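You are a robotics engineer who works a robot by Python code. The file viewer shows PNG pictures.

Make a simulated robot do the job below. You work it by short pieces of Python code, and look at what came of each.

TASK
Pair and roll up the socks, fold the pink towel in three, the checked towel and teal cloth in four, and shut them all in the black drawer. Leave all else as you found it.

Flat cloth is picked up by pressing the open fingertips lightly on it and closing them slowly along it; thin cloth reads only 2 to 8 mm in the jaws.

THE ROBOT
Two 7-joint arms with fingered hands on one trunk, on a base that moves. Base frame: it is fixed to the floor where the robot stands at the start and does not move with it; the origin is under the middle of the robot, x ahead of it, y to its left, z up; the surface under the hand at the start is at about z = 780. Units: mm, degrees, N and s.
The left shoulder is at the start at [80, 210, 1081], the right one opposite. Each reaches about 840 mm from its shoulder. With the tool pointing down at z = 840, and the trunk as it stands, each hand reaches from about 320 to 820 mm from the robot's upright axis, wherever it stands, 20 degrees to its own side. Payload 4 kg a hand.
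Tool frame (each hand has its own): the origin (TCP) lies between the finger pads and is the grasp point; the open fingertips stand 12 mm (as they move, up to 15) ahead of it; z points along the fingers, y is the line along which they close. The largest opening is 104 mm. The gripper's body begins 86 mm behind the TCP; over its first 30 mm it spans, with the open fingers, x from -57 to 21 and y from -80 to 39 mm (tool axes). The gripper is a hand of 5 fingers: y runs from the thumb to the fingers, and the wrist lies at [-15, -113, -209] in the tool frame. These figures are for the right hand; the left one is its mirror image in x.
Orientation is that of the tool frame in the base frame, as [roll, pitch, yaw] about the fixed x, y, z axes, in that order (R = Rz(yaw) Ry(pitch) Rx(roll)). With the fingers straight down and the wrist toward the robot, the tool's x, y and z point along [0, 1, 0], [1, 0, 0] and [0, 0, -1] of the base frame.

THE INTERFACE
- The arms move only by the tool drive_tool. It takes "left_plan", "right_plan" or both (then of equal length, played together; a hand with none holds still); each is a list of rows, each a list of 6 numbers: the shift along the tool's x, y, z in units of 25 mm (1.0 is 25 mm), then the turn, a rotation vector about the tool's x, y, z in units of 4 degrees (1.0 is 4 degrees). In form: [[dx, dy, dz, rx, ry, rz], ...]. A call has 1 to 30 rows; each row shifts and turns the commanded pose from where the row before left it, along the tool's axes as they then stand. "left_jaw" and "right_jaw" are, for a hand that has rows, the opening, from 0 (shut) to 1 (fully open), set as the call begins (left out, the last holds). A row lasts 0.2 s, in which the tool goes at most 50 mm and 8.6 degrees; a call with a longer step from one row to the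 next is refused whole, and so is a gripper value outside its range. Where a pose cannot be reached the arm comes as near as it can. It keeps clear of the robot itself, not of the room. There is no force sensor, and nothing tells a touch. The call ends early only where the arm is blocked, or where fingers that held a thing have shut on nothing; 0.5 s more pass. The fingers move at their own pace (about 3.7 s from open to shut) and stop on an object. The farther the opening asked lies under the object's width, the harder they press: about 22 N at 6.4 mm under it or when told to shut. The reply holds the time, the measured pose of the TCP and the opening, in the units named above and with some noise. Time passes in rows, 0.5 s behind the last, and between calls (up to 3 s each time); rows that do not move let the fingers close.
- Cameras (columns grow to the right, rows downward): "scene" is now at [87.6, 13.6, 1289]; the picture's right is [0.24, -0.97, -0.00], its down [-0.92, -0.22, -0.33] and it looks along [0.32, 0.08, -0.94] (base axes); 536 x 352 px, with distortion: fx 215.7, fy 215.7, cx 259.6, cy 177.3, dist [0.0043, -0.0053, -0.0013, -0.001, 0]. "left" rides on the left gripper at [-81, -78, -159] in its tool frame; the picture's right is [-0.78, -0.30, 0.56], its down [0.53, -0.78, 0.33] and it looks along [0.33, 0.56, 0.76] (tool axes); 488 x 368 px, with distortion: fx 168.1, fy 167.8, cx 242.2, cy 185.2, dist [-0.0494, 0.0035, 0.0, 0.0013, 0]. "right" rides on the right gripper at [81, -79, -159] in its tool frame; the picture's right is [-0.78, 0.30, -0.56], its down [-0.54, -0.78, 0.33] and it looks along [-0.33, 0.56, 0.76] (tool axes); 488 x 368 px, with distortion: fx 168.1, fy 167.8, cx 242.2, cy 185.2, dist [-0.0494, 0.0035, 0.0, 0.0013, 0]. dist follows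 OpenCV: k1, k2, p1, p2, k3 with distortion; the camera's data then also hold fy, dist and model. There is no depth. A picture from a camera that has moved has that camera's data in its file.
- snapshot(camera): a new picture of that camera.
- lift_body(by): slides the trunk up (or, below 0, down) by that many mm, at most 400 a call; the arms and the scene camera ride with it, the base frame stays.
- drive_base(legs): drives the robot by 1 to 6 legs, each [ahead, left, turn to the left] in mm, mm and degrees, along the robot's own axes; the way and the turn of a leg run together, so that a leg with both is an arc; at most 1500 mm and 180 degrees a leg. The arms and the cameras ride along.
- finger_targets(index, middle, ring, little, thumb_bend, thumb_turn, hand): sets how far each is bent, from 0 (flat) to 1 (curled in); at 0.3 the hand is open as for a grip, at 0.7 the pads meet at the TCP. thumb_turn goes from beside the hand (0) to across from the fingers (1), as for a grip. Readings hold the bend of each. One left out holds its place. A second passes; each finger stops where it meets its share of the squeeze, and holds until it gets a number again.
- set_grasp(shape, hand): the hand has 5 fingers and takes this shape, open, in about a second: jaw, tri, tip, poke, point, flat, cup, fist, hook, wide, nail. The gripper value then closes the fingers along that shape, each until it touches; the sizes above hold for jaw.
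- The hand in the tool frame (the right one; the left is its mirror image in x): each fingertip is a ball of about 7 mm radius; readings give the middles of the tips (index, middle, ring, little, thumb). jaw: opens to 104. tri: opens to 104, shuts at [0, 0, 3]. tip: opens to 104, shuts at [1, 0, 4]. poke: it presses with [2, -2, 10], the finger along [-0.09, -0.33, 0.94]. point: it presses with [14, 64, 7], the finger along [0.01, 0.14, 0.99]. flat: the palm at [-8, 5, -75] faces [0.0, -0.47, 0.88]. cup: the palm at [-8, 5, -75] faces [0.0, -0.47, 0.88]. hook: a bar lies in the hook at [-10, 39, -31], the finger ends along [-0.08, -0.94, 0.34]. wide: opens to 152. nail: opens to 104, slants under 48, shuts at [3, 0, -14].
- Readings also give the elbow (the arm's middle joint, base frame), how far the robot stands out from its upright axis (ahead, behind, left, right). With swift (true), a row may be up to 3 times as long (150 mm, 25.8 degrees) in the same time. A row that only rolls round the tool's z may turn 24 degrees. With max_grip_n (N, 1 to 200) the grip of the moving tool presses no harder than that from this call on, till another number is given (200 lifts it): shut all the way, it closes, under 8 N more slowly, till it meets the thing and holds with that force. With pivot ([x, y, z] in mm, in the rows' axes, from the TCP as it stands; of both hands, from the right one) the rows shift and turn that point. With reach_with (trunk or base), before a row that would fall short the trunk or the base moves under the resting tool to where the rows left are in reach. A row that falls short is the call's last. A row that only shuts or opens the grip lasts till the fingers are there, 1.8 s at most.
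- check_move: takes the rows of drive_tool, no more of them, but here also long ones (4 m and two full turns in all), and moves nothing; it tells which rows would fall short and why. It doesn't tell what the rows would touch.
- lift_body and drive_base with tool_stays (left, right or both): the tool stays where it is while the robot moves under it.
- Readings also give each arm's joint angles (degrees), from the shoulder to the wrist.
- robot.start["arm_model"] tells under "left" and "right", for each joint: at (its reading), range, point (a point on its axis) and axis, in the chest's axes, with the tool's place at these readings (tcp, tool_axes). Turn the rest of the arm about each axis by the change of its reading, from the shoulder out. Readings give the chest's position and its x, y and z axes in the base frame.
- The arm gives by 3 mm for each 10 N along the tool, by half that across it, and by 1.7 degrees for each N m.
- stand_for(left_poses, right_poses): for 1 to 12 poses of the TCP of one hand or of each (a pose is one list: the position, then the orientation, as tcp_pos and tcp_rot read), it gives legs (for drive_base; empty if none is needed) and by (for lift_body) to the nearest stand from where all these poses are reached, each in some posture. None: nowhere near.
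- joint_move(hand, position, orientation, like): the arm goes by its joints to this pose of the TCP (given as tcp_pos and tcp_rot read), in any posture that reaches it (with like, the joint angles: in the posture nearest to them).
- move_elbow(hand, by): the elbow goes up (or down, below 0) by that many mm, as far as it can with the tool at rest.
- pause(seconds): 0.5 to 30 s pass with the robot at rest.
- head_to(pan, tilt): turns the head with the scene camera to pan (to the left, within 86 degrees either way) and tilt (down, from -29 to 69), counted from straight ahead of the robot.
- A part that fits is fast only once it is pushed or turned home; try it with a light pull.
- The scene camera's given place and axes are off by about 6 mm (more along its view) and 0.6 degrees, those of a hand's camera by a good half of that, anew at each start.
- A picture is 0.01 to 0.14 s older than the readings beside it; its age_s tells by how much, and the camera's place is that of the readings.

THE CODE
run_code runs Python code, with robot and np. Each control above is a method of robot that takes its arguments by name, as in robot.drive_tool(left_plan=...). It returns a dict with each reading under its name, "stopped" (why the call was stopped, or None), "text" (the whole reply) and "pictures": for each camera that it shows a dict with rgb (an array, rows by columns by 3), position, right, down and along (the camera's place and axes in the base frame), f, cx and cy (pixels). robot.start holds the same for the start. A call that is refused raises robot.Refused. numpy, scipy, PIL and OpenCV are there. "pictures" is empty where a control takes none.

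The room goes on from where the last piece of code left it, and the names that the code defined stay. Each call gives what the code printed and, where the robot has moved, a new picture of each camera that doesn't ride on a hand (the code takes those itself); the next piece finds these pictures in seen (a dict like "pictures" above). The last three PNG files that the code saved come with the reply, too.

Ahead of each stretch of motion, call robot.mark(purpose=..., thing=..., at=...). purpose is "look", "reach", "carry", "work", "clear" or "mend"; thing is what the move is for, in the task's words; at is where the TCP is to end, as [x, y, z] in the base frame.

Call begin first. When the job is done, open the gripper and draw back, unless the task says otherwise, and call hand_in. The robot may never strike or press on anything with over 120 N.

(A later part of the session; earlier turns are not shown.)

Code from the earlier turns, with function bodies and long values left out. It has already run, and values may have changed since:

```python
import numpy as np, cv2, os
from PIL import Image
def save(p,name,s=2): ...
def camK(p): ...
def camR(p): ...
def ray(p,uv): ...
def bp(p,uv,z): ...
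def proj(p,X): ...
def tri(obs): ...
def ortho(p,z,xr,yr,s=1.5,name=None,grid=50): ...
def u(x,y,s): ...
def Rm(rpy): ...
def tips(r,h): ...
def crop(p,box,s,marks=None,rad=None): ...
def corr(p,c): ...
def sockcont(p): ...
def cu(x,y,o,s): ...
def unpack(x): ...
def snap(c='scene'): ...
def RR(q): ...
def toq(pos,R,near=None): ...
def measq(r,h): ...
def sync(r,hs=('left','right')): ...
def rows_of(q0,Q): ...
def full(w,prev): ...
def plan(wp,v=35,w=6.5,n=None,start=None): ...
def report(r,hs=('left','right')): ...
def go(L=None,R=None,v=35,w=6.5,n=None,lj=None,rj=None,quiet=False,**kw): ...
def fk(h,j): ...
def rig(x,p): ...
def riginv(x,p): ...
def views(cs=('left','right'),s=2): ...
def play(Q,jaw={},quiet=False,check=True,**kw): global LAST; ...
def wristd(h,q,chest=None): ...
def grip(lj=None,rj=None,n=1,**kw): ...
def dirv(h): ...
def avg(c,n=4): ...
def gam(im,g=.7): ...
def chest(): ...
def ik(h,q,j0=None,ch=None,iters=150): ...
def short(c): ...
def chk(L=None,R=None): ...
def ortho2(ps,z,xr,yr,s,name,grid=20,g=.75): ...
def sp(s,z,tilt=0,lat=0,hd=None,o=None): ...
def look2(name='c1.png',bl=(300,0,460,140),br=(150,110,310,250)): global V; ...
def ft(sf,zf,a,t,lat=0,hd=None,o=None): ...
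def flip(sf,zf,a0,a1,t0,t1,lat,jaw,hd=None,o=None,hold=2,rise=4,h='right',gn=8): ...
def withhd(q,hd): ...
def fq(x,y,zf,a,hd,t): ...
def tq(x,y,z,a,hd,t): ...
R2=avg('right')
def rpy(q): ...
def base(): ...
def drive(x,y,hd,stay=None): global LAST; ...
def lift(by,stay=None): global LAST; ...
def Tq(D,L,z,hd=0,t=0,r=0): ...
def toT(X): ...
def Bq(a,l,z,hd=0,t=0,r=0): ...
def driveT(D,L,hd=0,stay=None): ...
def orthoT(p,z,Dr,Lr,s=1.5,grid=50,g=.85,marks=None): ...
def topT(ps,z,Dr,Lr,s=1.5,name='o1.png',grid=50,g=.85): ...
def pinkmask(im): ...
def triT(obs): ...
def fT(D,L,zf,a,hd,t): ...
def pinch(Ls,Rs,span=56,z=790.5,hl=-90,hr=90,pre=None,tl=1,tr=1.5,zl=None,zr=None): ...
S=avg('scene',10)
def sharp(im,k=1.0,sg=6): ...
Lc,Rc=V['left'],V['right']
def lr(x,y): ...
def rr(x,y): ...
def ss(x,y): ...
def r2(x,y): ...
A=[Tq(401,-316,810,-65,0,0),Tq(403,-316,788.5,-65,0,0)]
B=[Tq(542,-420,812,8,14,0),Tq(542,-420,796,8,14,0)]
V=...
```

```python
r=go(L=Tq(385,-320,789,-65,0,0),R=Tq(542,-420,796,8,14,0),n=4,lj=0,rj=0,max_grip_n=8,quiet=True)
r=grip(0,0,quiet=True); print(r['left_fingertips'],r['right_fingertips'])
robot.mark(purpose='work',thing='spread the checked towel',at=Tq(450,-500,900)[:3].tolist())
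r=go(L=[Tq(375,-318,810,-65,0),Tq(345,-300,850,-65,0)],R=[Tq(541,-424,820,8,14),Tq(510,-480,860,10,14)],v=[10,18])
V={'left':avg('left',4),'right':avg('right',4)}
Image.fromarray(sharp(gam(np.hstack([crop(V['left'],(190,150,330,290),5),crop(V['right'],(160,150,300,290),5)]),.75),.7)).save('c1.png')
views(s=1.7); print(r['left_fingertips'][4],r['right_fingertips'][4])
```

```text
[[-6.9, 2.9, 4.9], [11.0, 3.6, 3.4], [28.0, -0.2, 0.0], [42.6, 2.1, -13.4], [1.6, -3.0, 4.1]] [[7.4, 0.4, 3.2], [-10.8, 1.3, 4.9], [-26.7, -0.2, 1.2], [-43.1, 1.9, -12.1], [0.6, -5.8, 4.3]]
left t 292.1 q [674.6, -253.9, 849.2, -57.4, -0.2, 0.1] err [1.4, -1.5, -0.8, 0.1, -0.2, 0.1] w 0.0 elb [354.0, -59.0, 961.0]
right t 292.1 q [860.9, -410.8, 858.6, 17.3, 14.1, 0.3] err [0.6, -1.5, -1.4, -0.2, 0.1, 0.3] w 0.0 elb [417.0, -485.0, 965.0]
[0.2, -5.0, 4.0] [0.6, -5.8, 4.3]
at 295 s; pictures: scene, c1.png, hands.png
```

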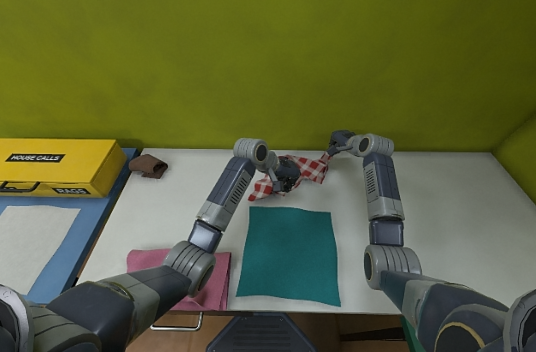

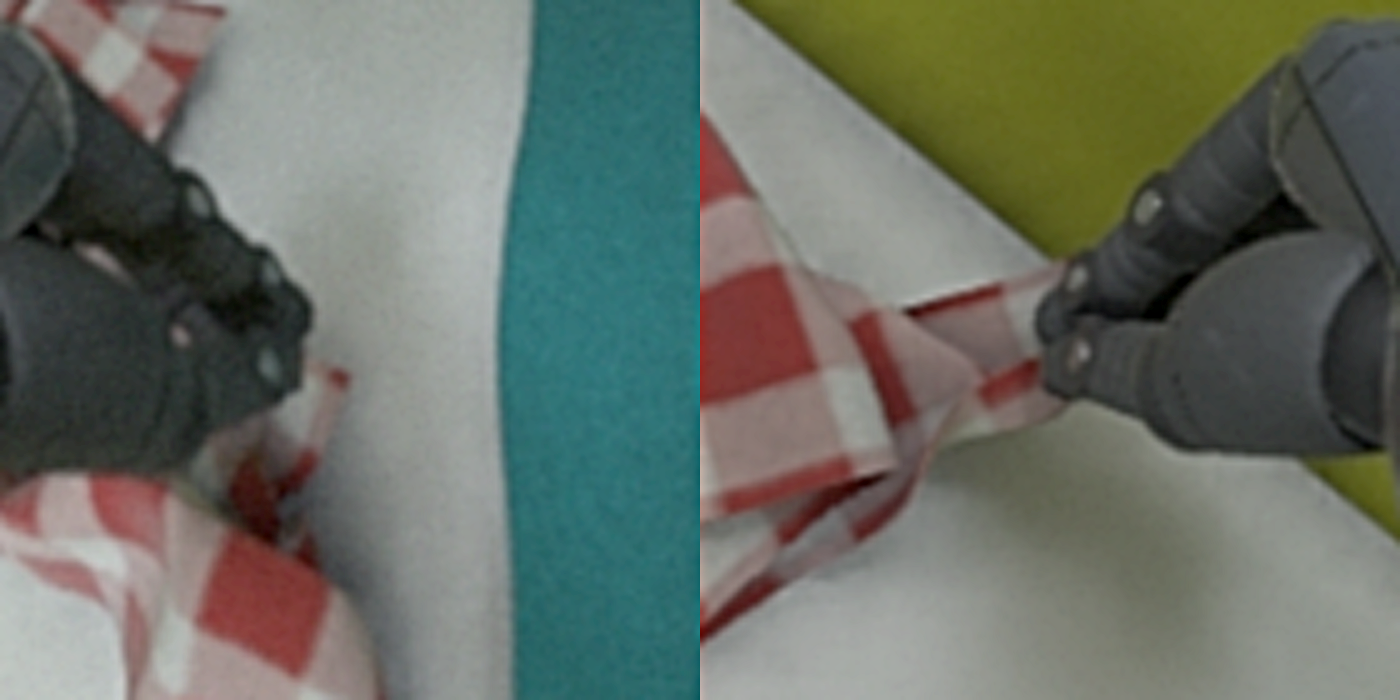

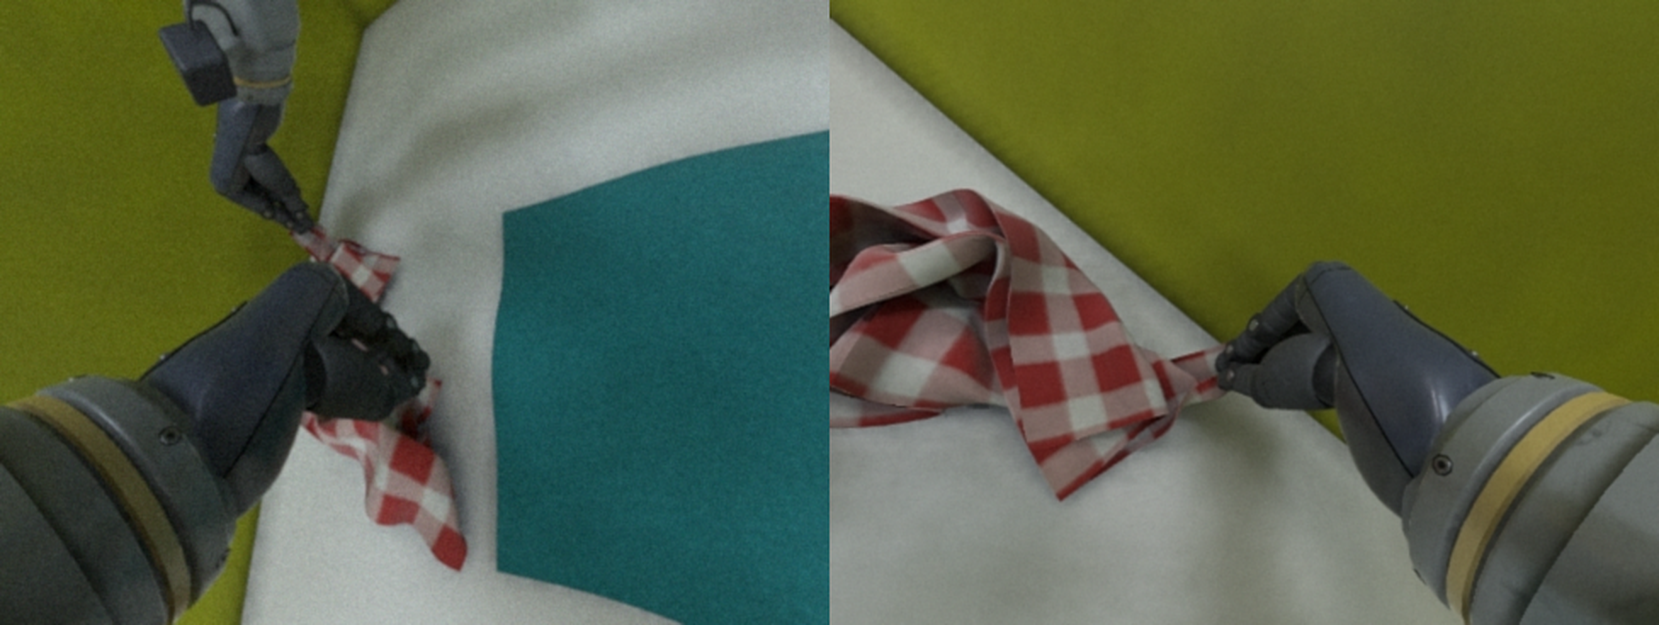

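```python
S=avg('scene',6)
topT([V['left'],V['right'],S],781,(300,520),(-420,-200),2.4,grid=20)
```

```text
at 295 s; pictures: o1.png
```

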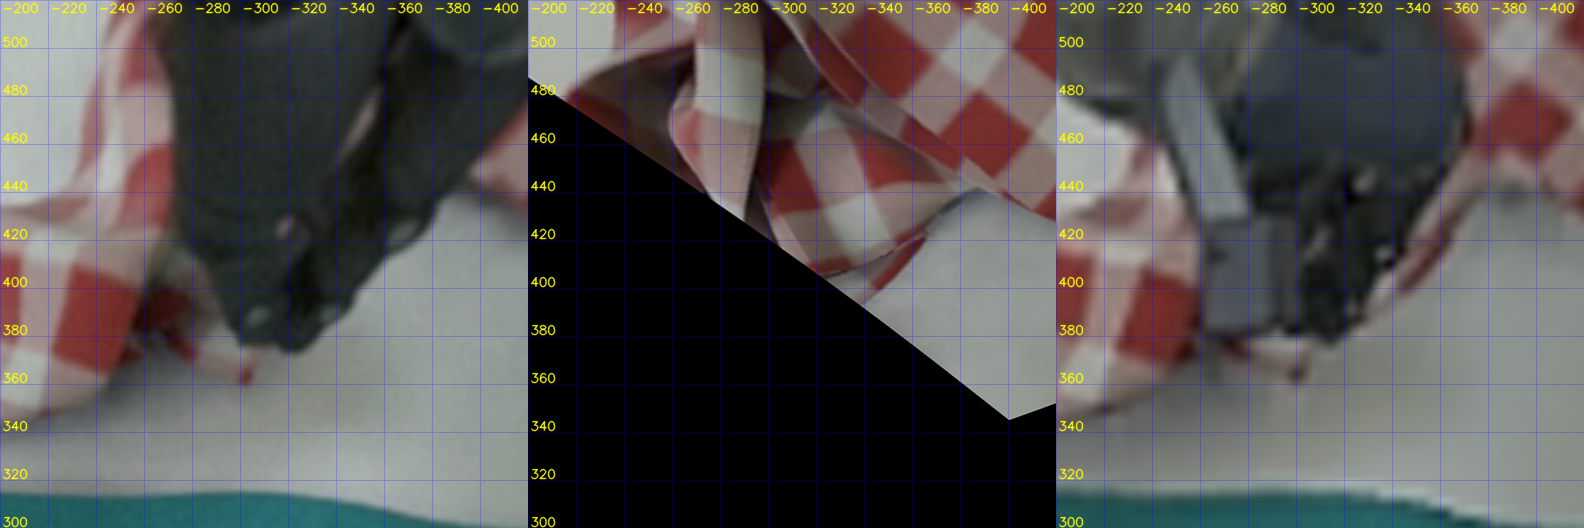

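```python
A=[Tq(300,-240,880,-60,5),Tq(270,-180,900,-50,20)];B=[Tq(480,-470,950,15,25),Tq(420,-420,1060,25,35)]
if chk(L=A,R=B):
    r=go(L=A,R=B,v=24,lj=.4,rj=0,max_grip_n=14); print(r['right_fingertips'][4])
    V={'left':avg('left',4),'right':avg('right',4)}; S=avg('scene',4)
    views(s=1.7); Image.fromarray(gam(crop(S,(210,60,410,230),6),.8)).save('c1.png')
```

```text
['every row is in reach']
left t 297.7 q [583.5, -144.9, 899.1, -42.4, 19.8, -0.1] err [0.3, -1.7, -0.9, 0.1, -0.2, -0.1] w 42.6 elb [199.0, -33.0, 910.0]
right t 297.7 q [764.5, -363.9, 1059.5, 32.4, 34.9, 0.0] err [1.3, -2.3, -0.5, -0.1, -0.1, 0.0] w 0.0 elb [386.0, -491.0, 947.0]
[-1.6, -3.7, 1.8]
at 298 s; pictures: scene, hands.png, c1.png
```

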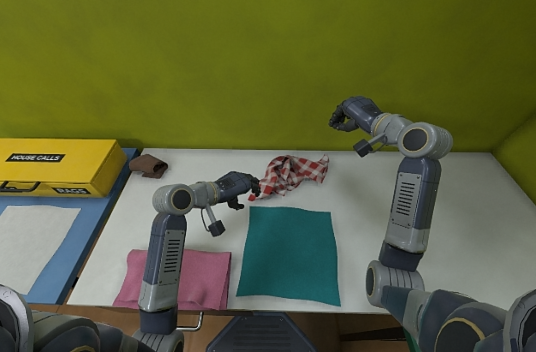

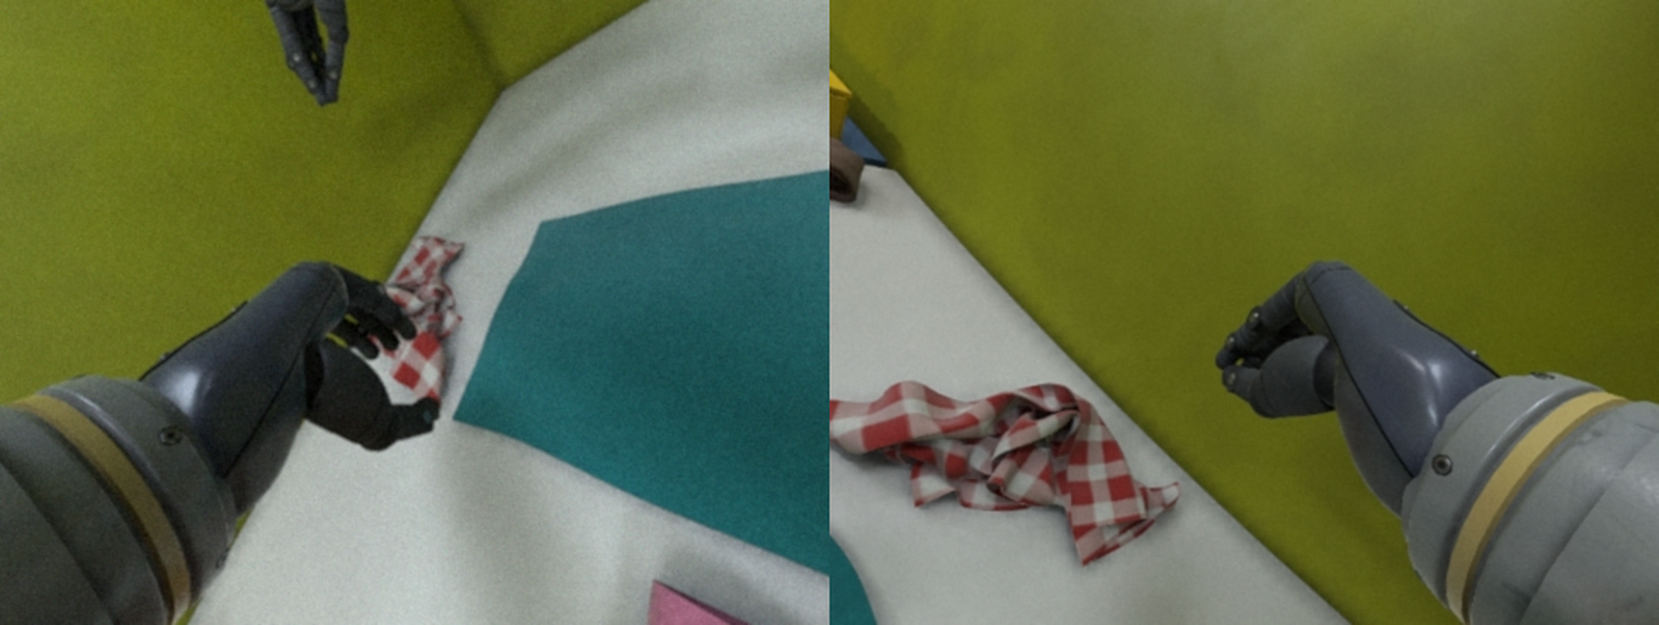

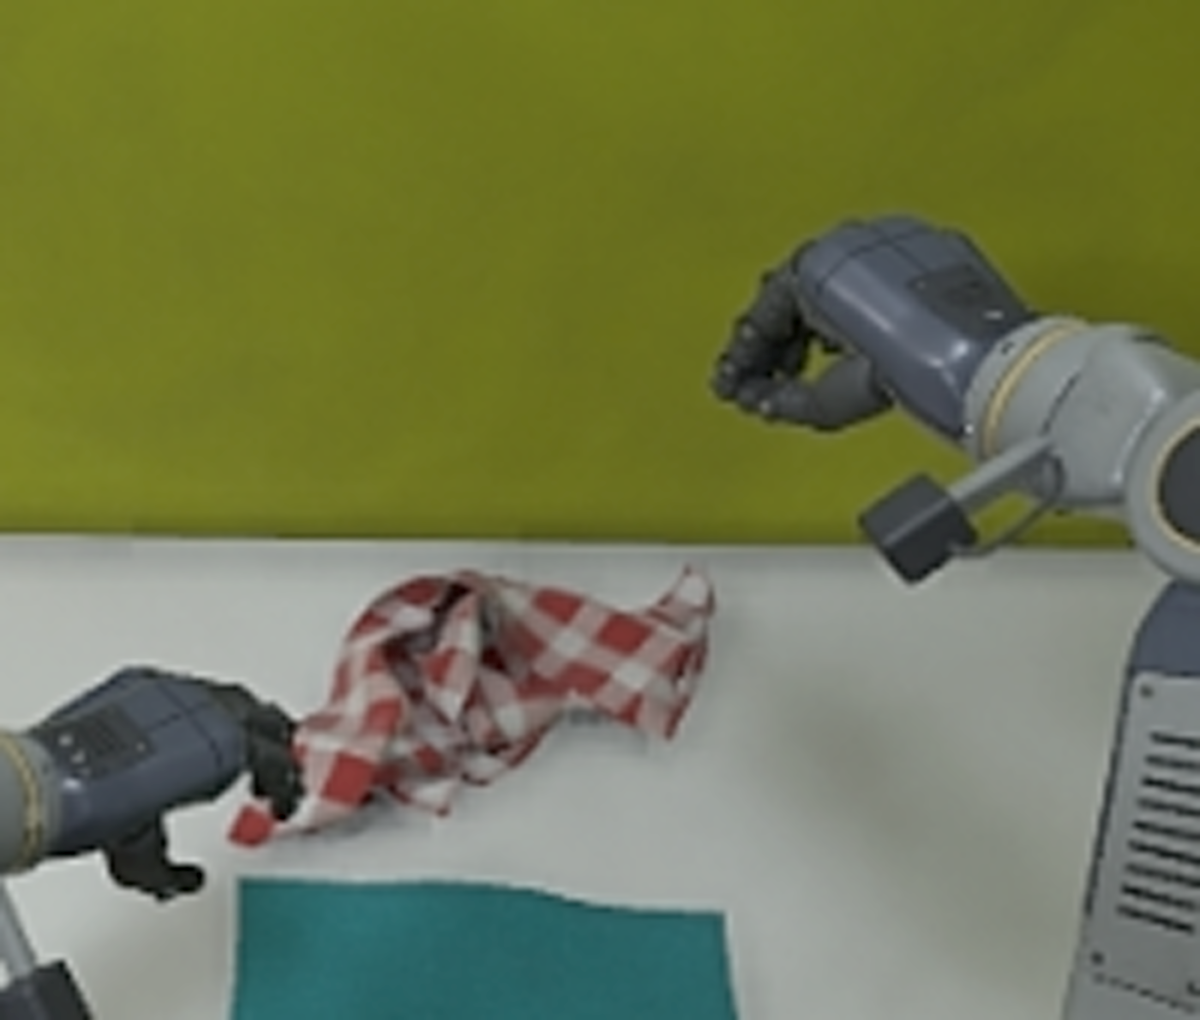

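```python
V={'left':avg('left',8),'right':avg('right',8)}; S=avg('scene',8)
Image.fromarray(sharp(gam(crop(V['right'],(0,205,220,345),7),.75),.8)).save('c1.png')
Image.fromarray(np.rot90(sharp(gam(crop(V['left'],(210,125,290,255),10),.75),1,9),-1)).save('c2.png')
topT([V['right'],S],783,(300,600),(-540,-140),2,grid=20)
```

```text
at 298 s; pictures: c1.png, c2.png, o1.png
```

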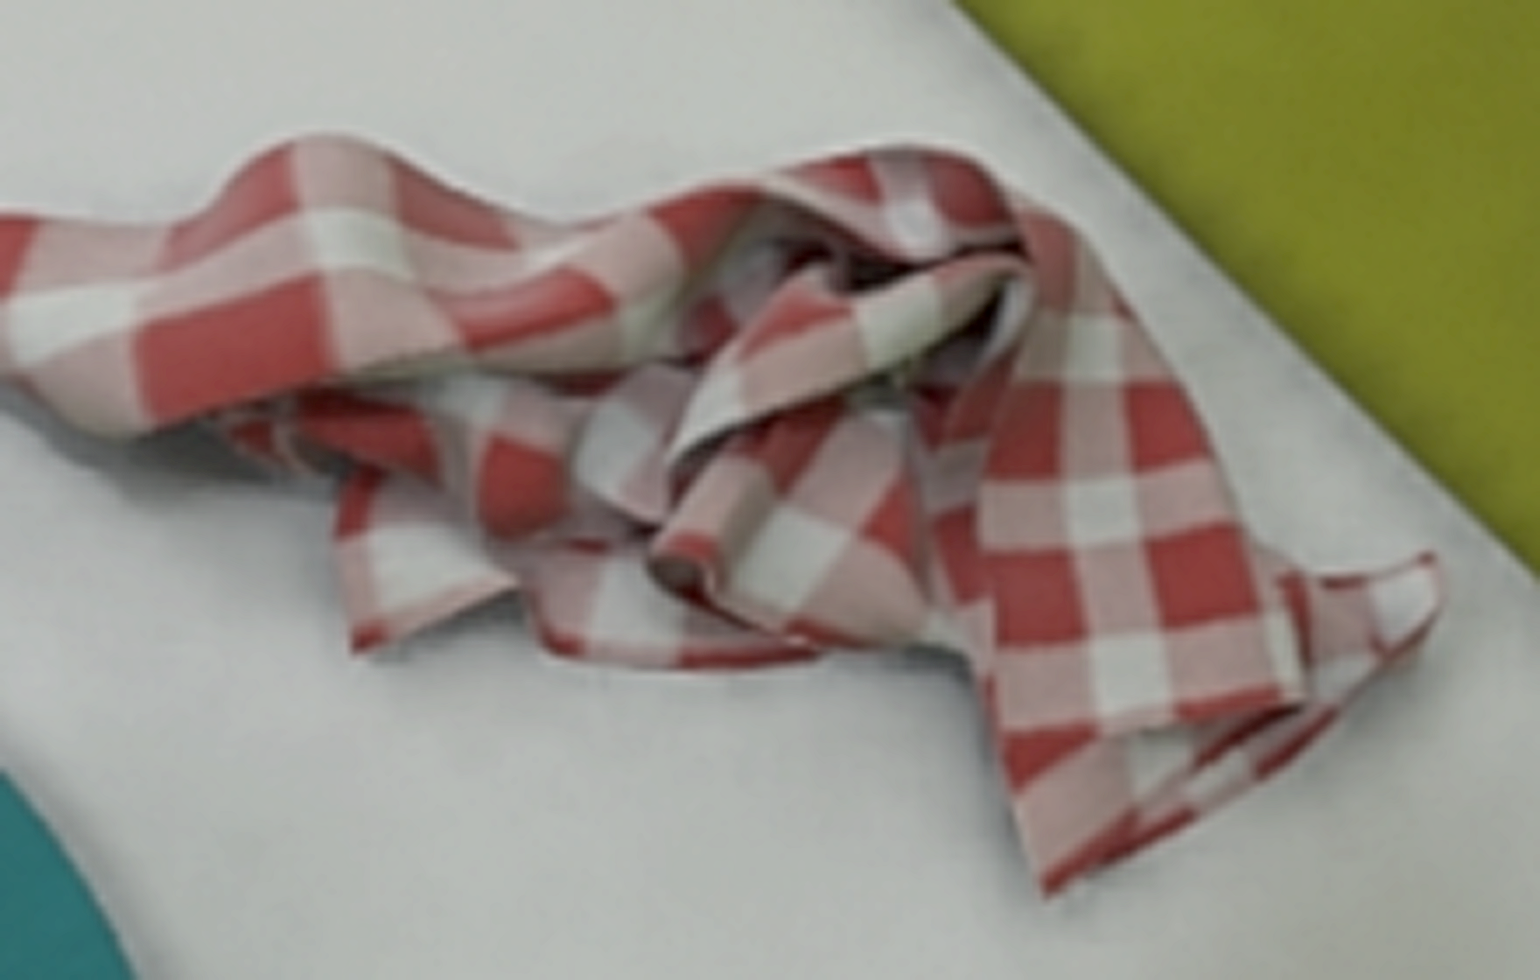

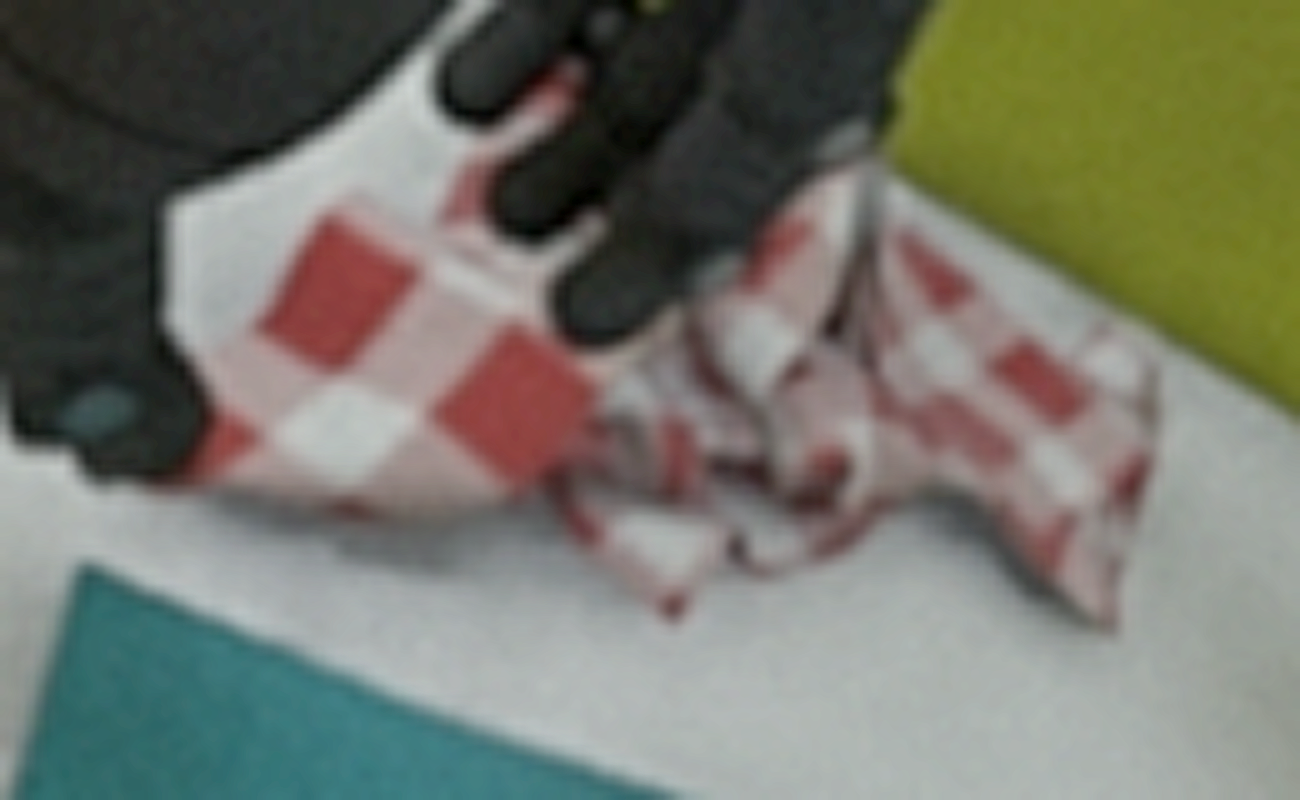

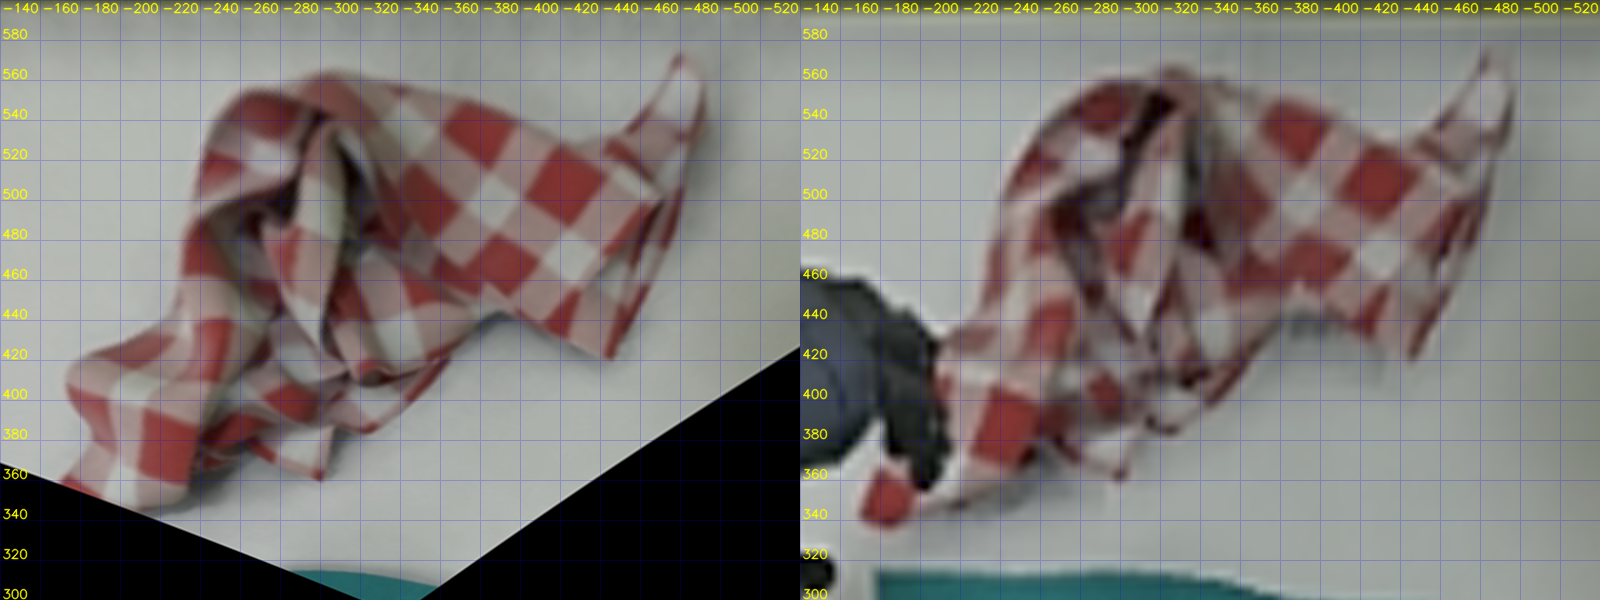

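```python
robot.mark(purpose='mend',thing='checked towel, take it by its left end',at=Tq(366,-201,792)[:3].tolist())
A=[Tq(358,-196,840,-45,3),Tq(366,-201,789,-45,2)];B=[Tq(370,-470,1010,35,25),Tq(330,-490,980,40,20)]
if chk(L=A,R=B):
    r=go(L=A,R=B,v=[25,12],lj=.5,rj=.5)
    r=grip(lj=0,n=2,max_grip_n=8); print(r['left_fingertips'])
    r=go(L=[Tq(368,-203,815,-45,2),Tq(385,-225,900,-45,12)],v=[10,22],max_grip_n=16); print(r['left_fingertips'][4])
    V={'left':avg('left',4),'right':avg('right',4)}; S=avg('scene',4)
    views(s=1.7); Image.fromarray(gam(crop(S,(210,100,370,220),7),.8)).save('c1.png')
```

```text
['every row is in reach']
left t 300.6 q [682.9, -153.5, 794.2, -37.5, 2.7, 0.3] err [1.8, -2.0, 5.2, -0.0, 0.7, 0.3] w 51.8 elb [301.0, -36.0, 932.0]
right t 300.6 q [684.0, -445.5, 979.4, 47.6, 20.3, 0.0] err [0.9, -2.8, -0.6, 0.1, 0.3, 0.0] w 52.1 elb [358.0, -517.0, 939.0]
left t 303.5 q [684.4, -154.2, 795.0, -37.4, 2.6, 0.3] err [3.3, -2.7, 6.0, 0.1, 0.6, 0.3] w 0.0 elb [301.9, -36.0, 932.0]
[[-5.9, 8.1, 3.2], [10.9, 5.2, 3.6], [28.1, 0.4, 0.1], [43.9, 3.5, -12.0], [-1.5, -3.2, 2.1]]
left t 305.9 q [704.0, -174.0, 898.4, -37.6, 11.7, 0.2] err [0.9, -1.2, -1.6, -0.1, -0.3, 0.2] w 0.0 elb [323.0, -39.0, 942.0]
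[-1.1, 1.2, 1.3]
at 306 s; pictures: scene, hands.png, c1.png
```

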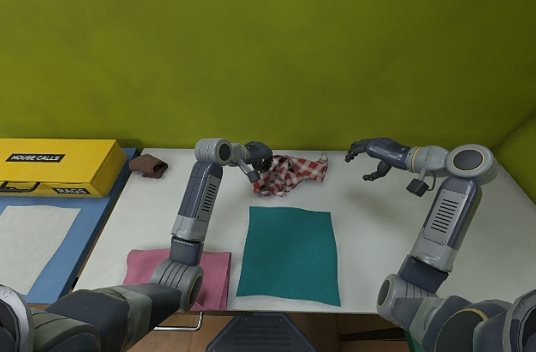

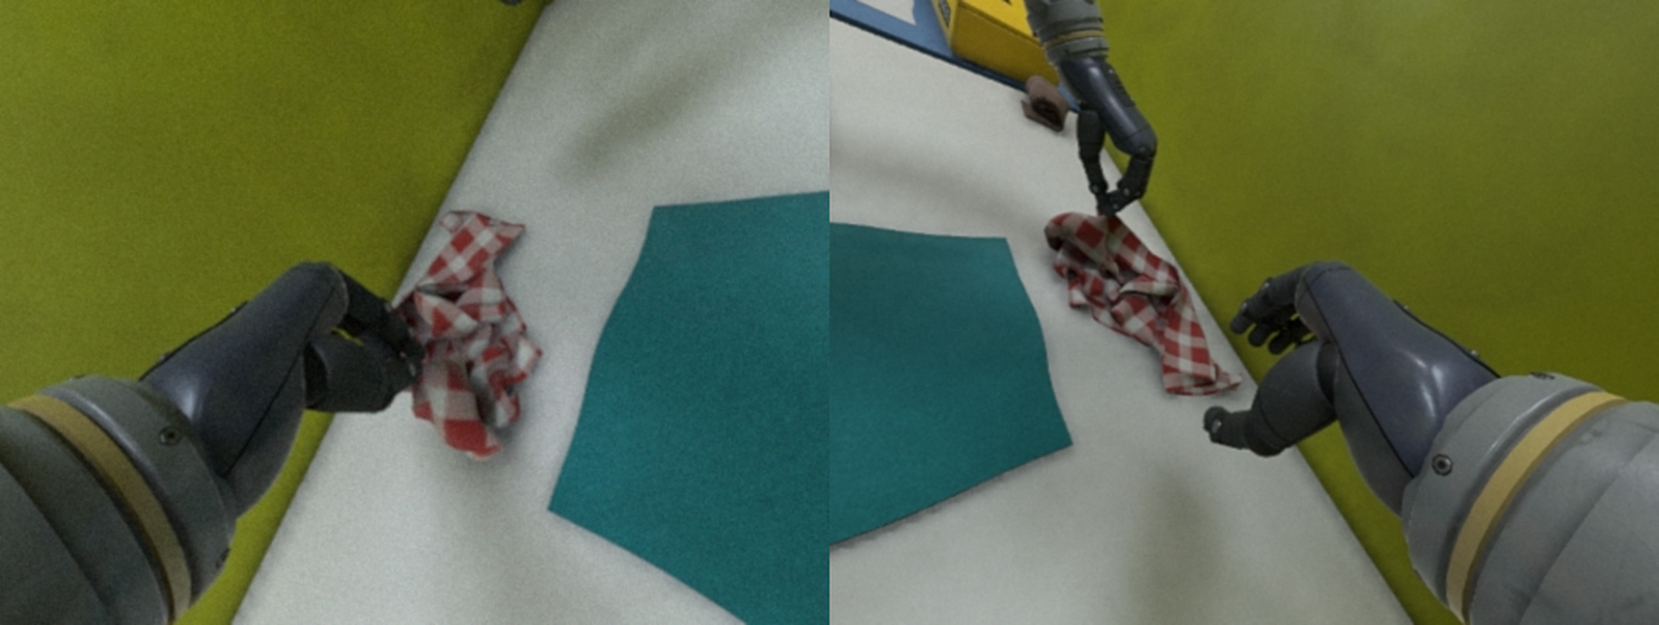

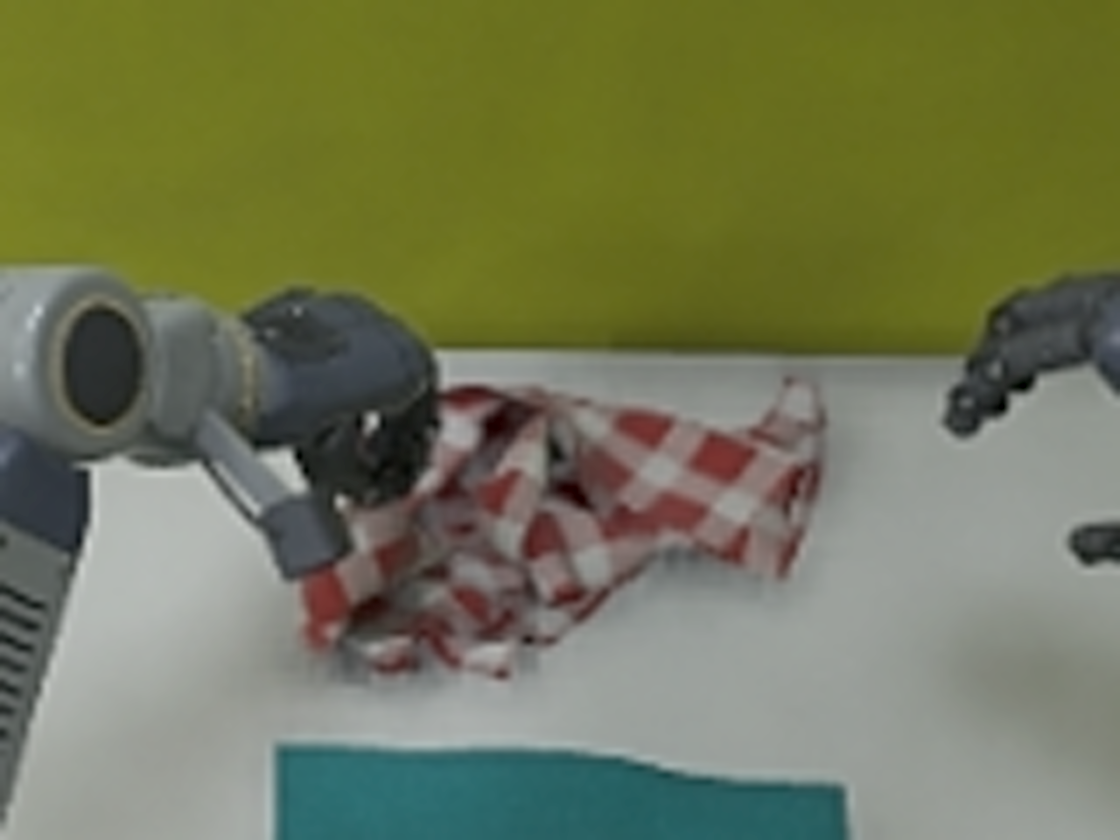

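```python
S=avg('scene',4); Lp=avg('left',4); Rp=avg('right',4)
from PIL import Image
Image.fromarray(S['rgb'].astype(np.uint8)).resize((1072,704),Image.LANCZOS).save('s.png')
Image.fromarray(Lp['rgb'].astype(np.uint8)).resize((976,736),Image.LANCZOS).save('l.png')
Image.fromarray(Rp['rgb'].astype(np.uint8)).resize((976,736),Image.LANCZOS).save('r.png')
```

```text
at 306 s; pictures: s.png, l.png, r.png
```

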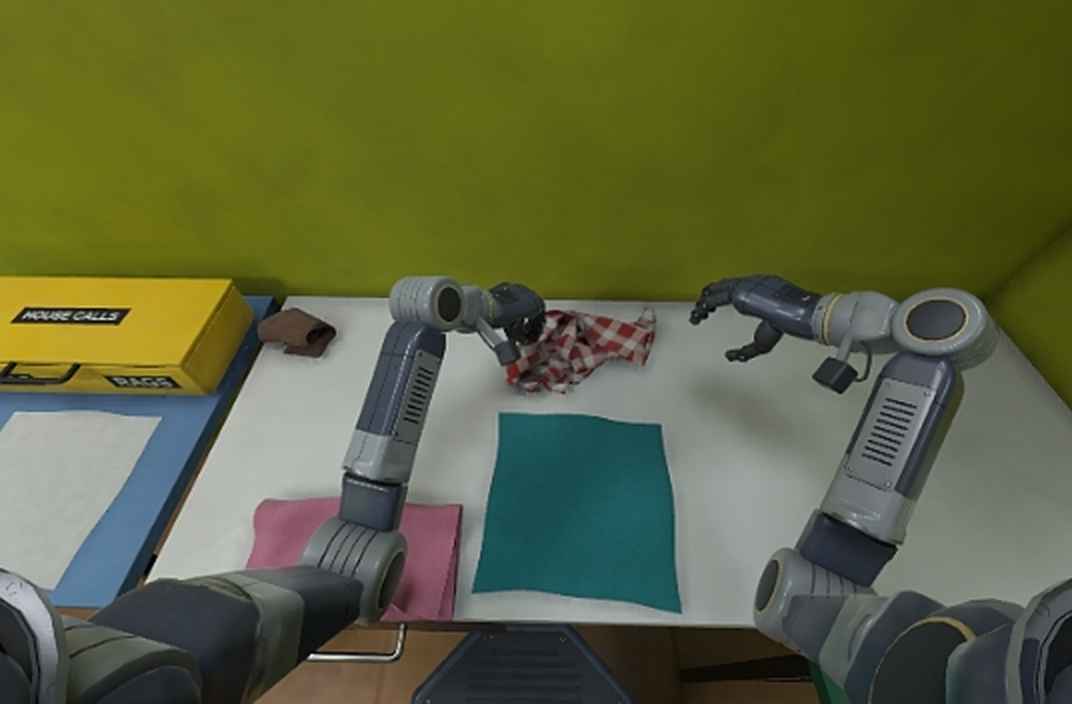

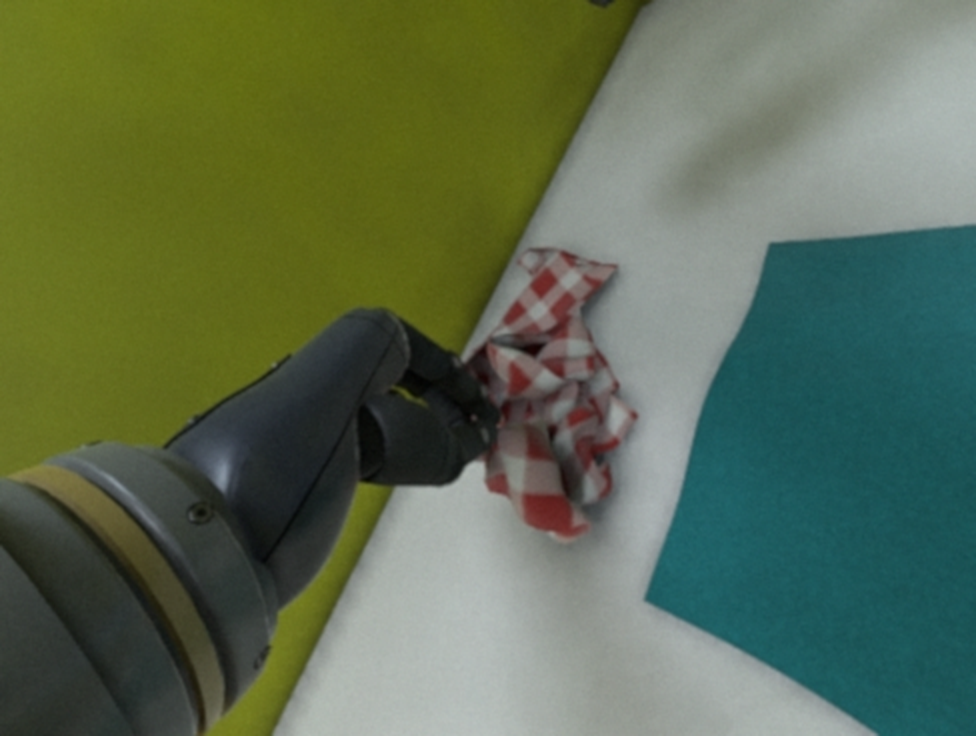

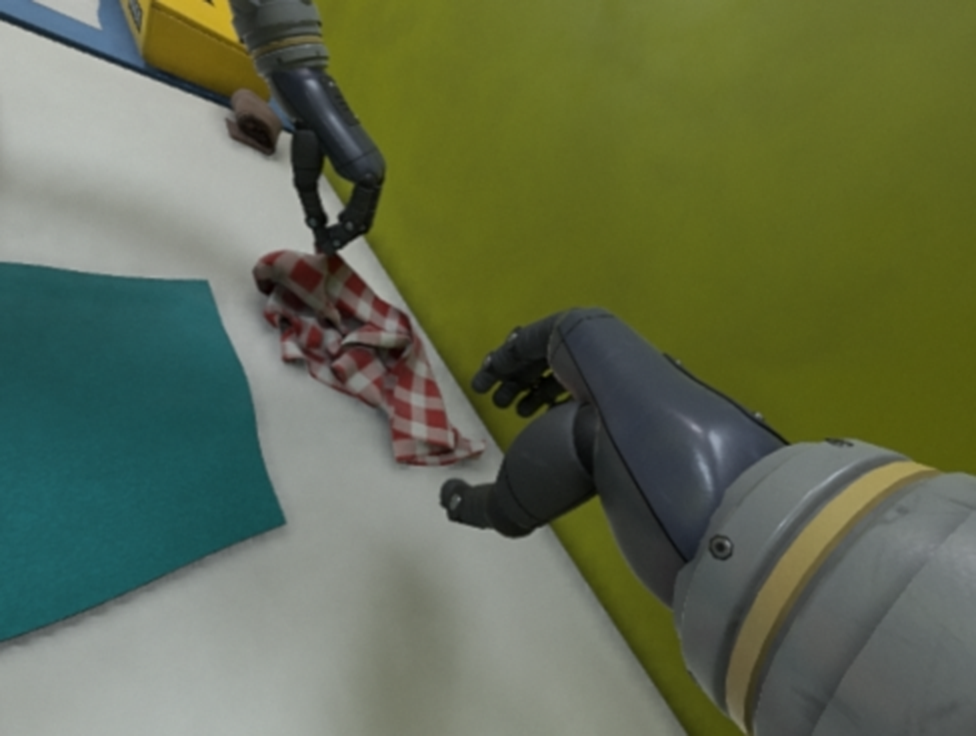

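```python
S=avg('scene',10); Lp=avg('left',10); Rp=avg('right',10)
Image.fromarray(gam(crop(Lp,(225,110,335,285),7))).save('l.png')
Image.fromarray(gam(crop(Rp,(115,115,255,245),8))).save('r.png')
topT([S,Lp,Rp],790,(320,600),(-520,-150),s=1.6,name='o1.png')
```

```text
at 306 s; pictures: l.png, r.png, o1.png
```

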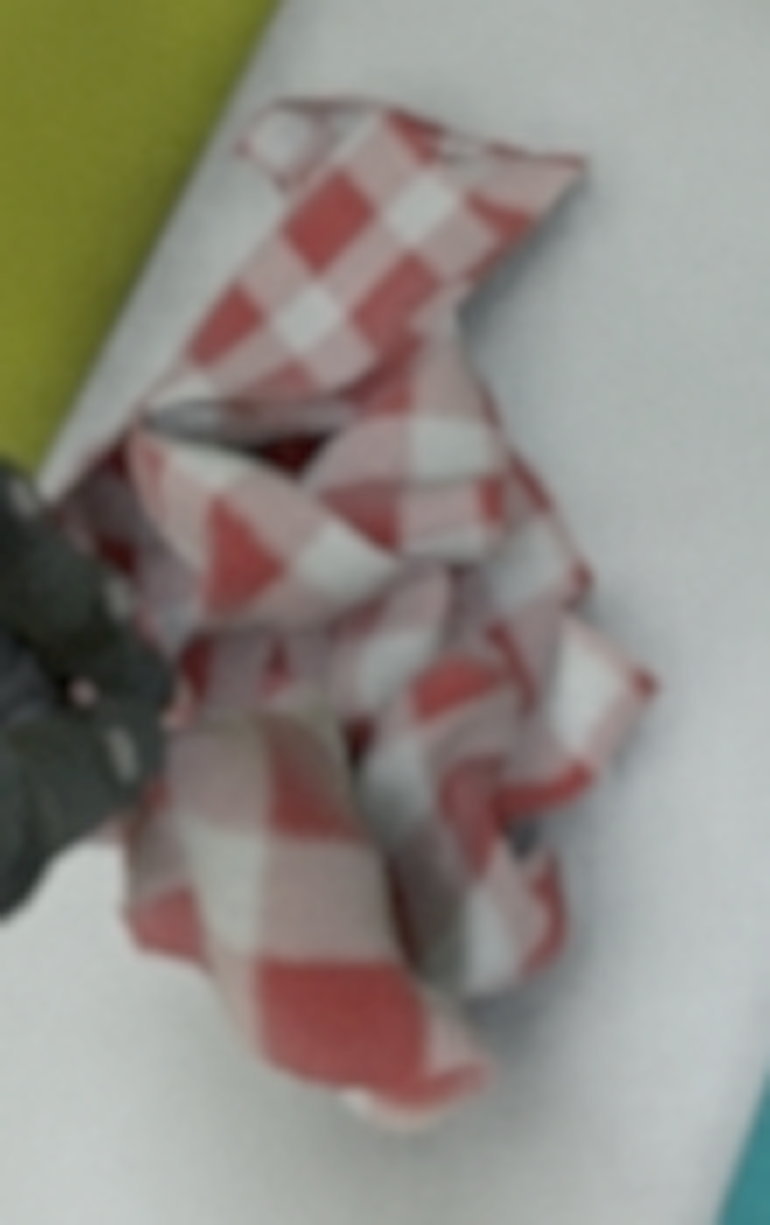

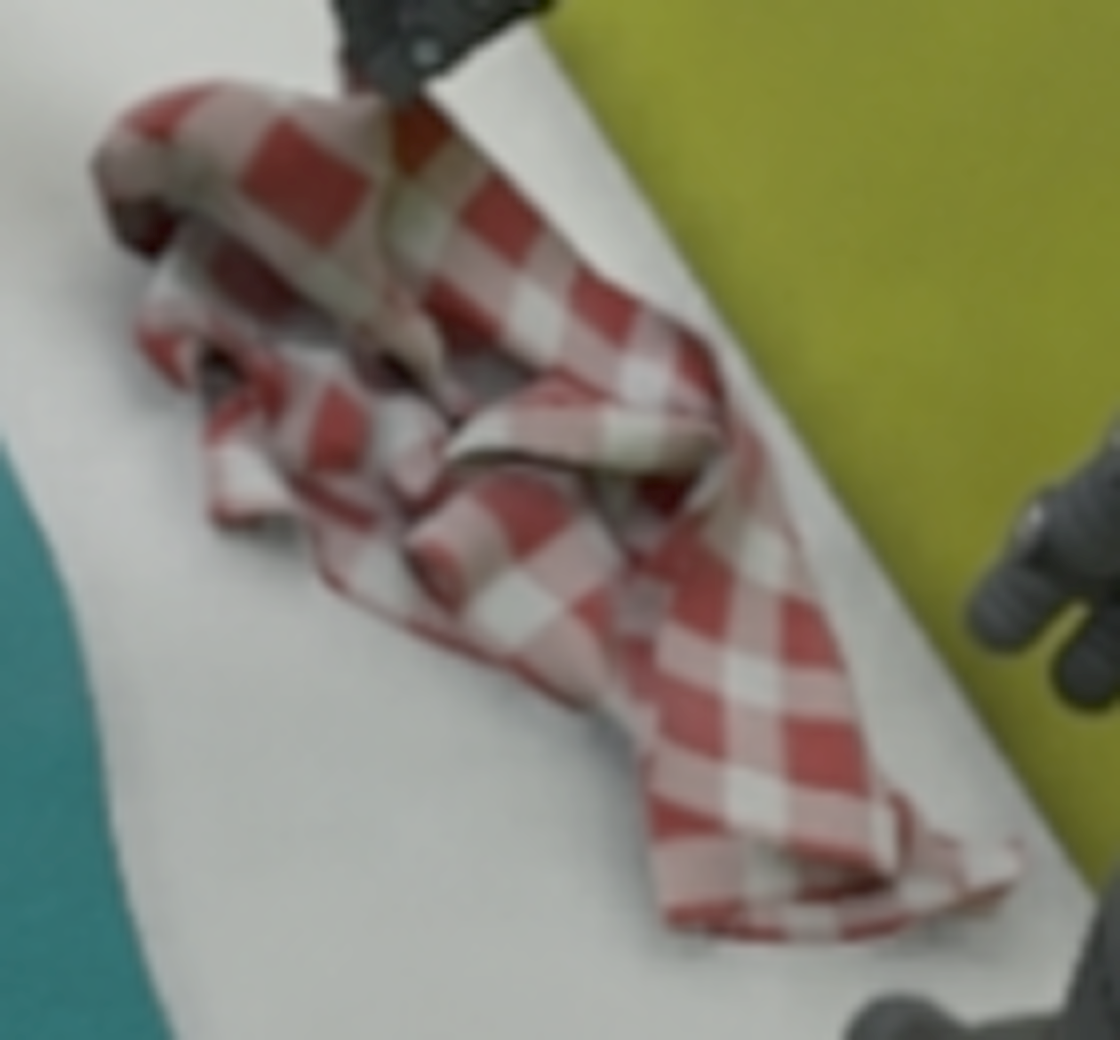

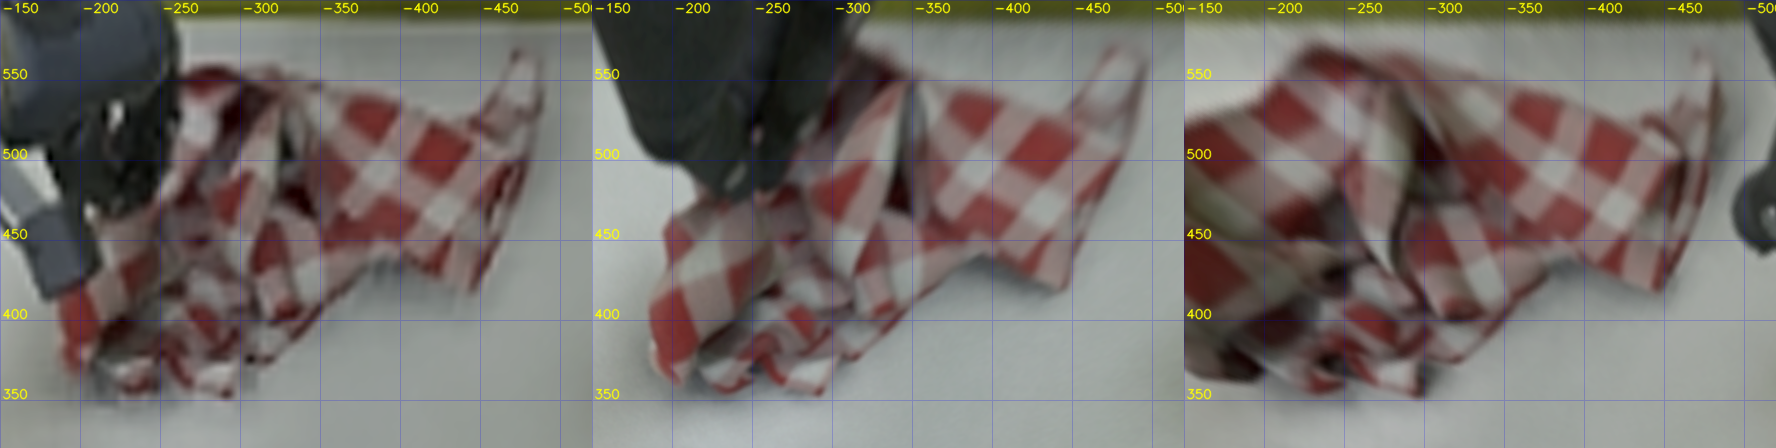

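```python
for n,p in (('S',S),('L',Lp),('R',Rp)): print(n,np.r_[toT(p['position']),p['position'][2]].round())
ims=[]
for z in (790,820,850,890):
    ims.append(np.hstack([orthoT(p,z,(320,560),(-360,-130),1.6,50) for p in (S,Lp,Rp)]))
Image.fromarray(np.vstack(ims)).save('o1.png')
Image.fromarray(gam(crop(S,(235,135,335,205),12))).save('s.png')
```

```text
S [ -72. -225. 1446.]
L [ 252. -209. 1033.]
R [ 184. -514. 1101.]
at 306 s; pictures: o1.png, s.png
```

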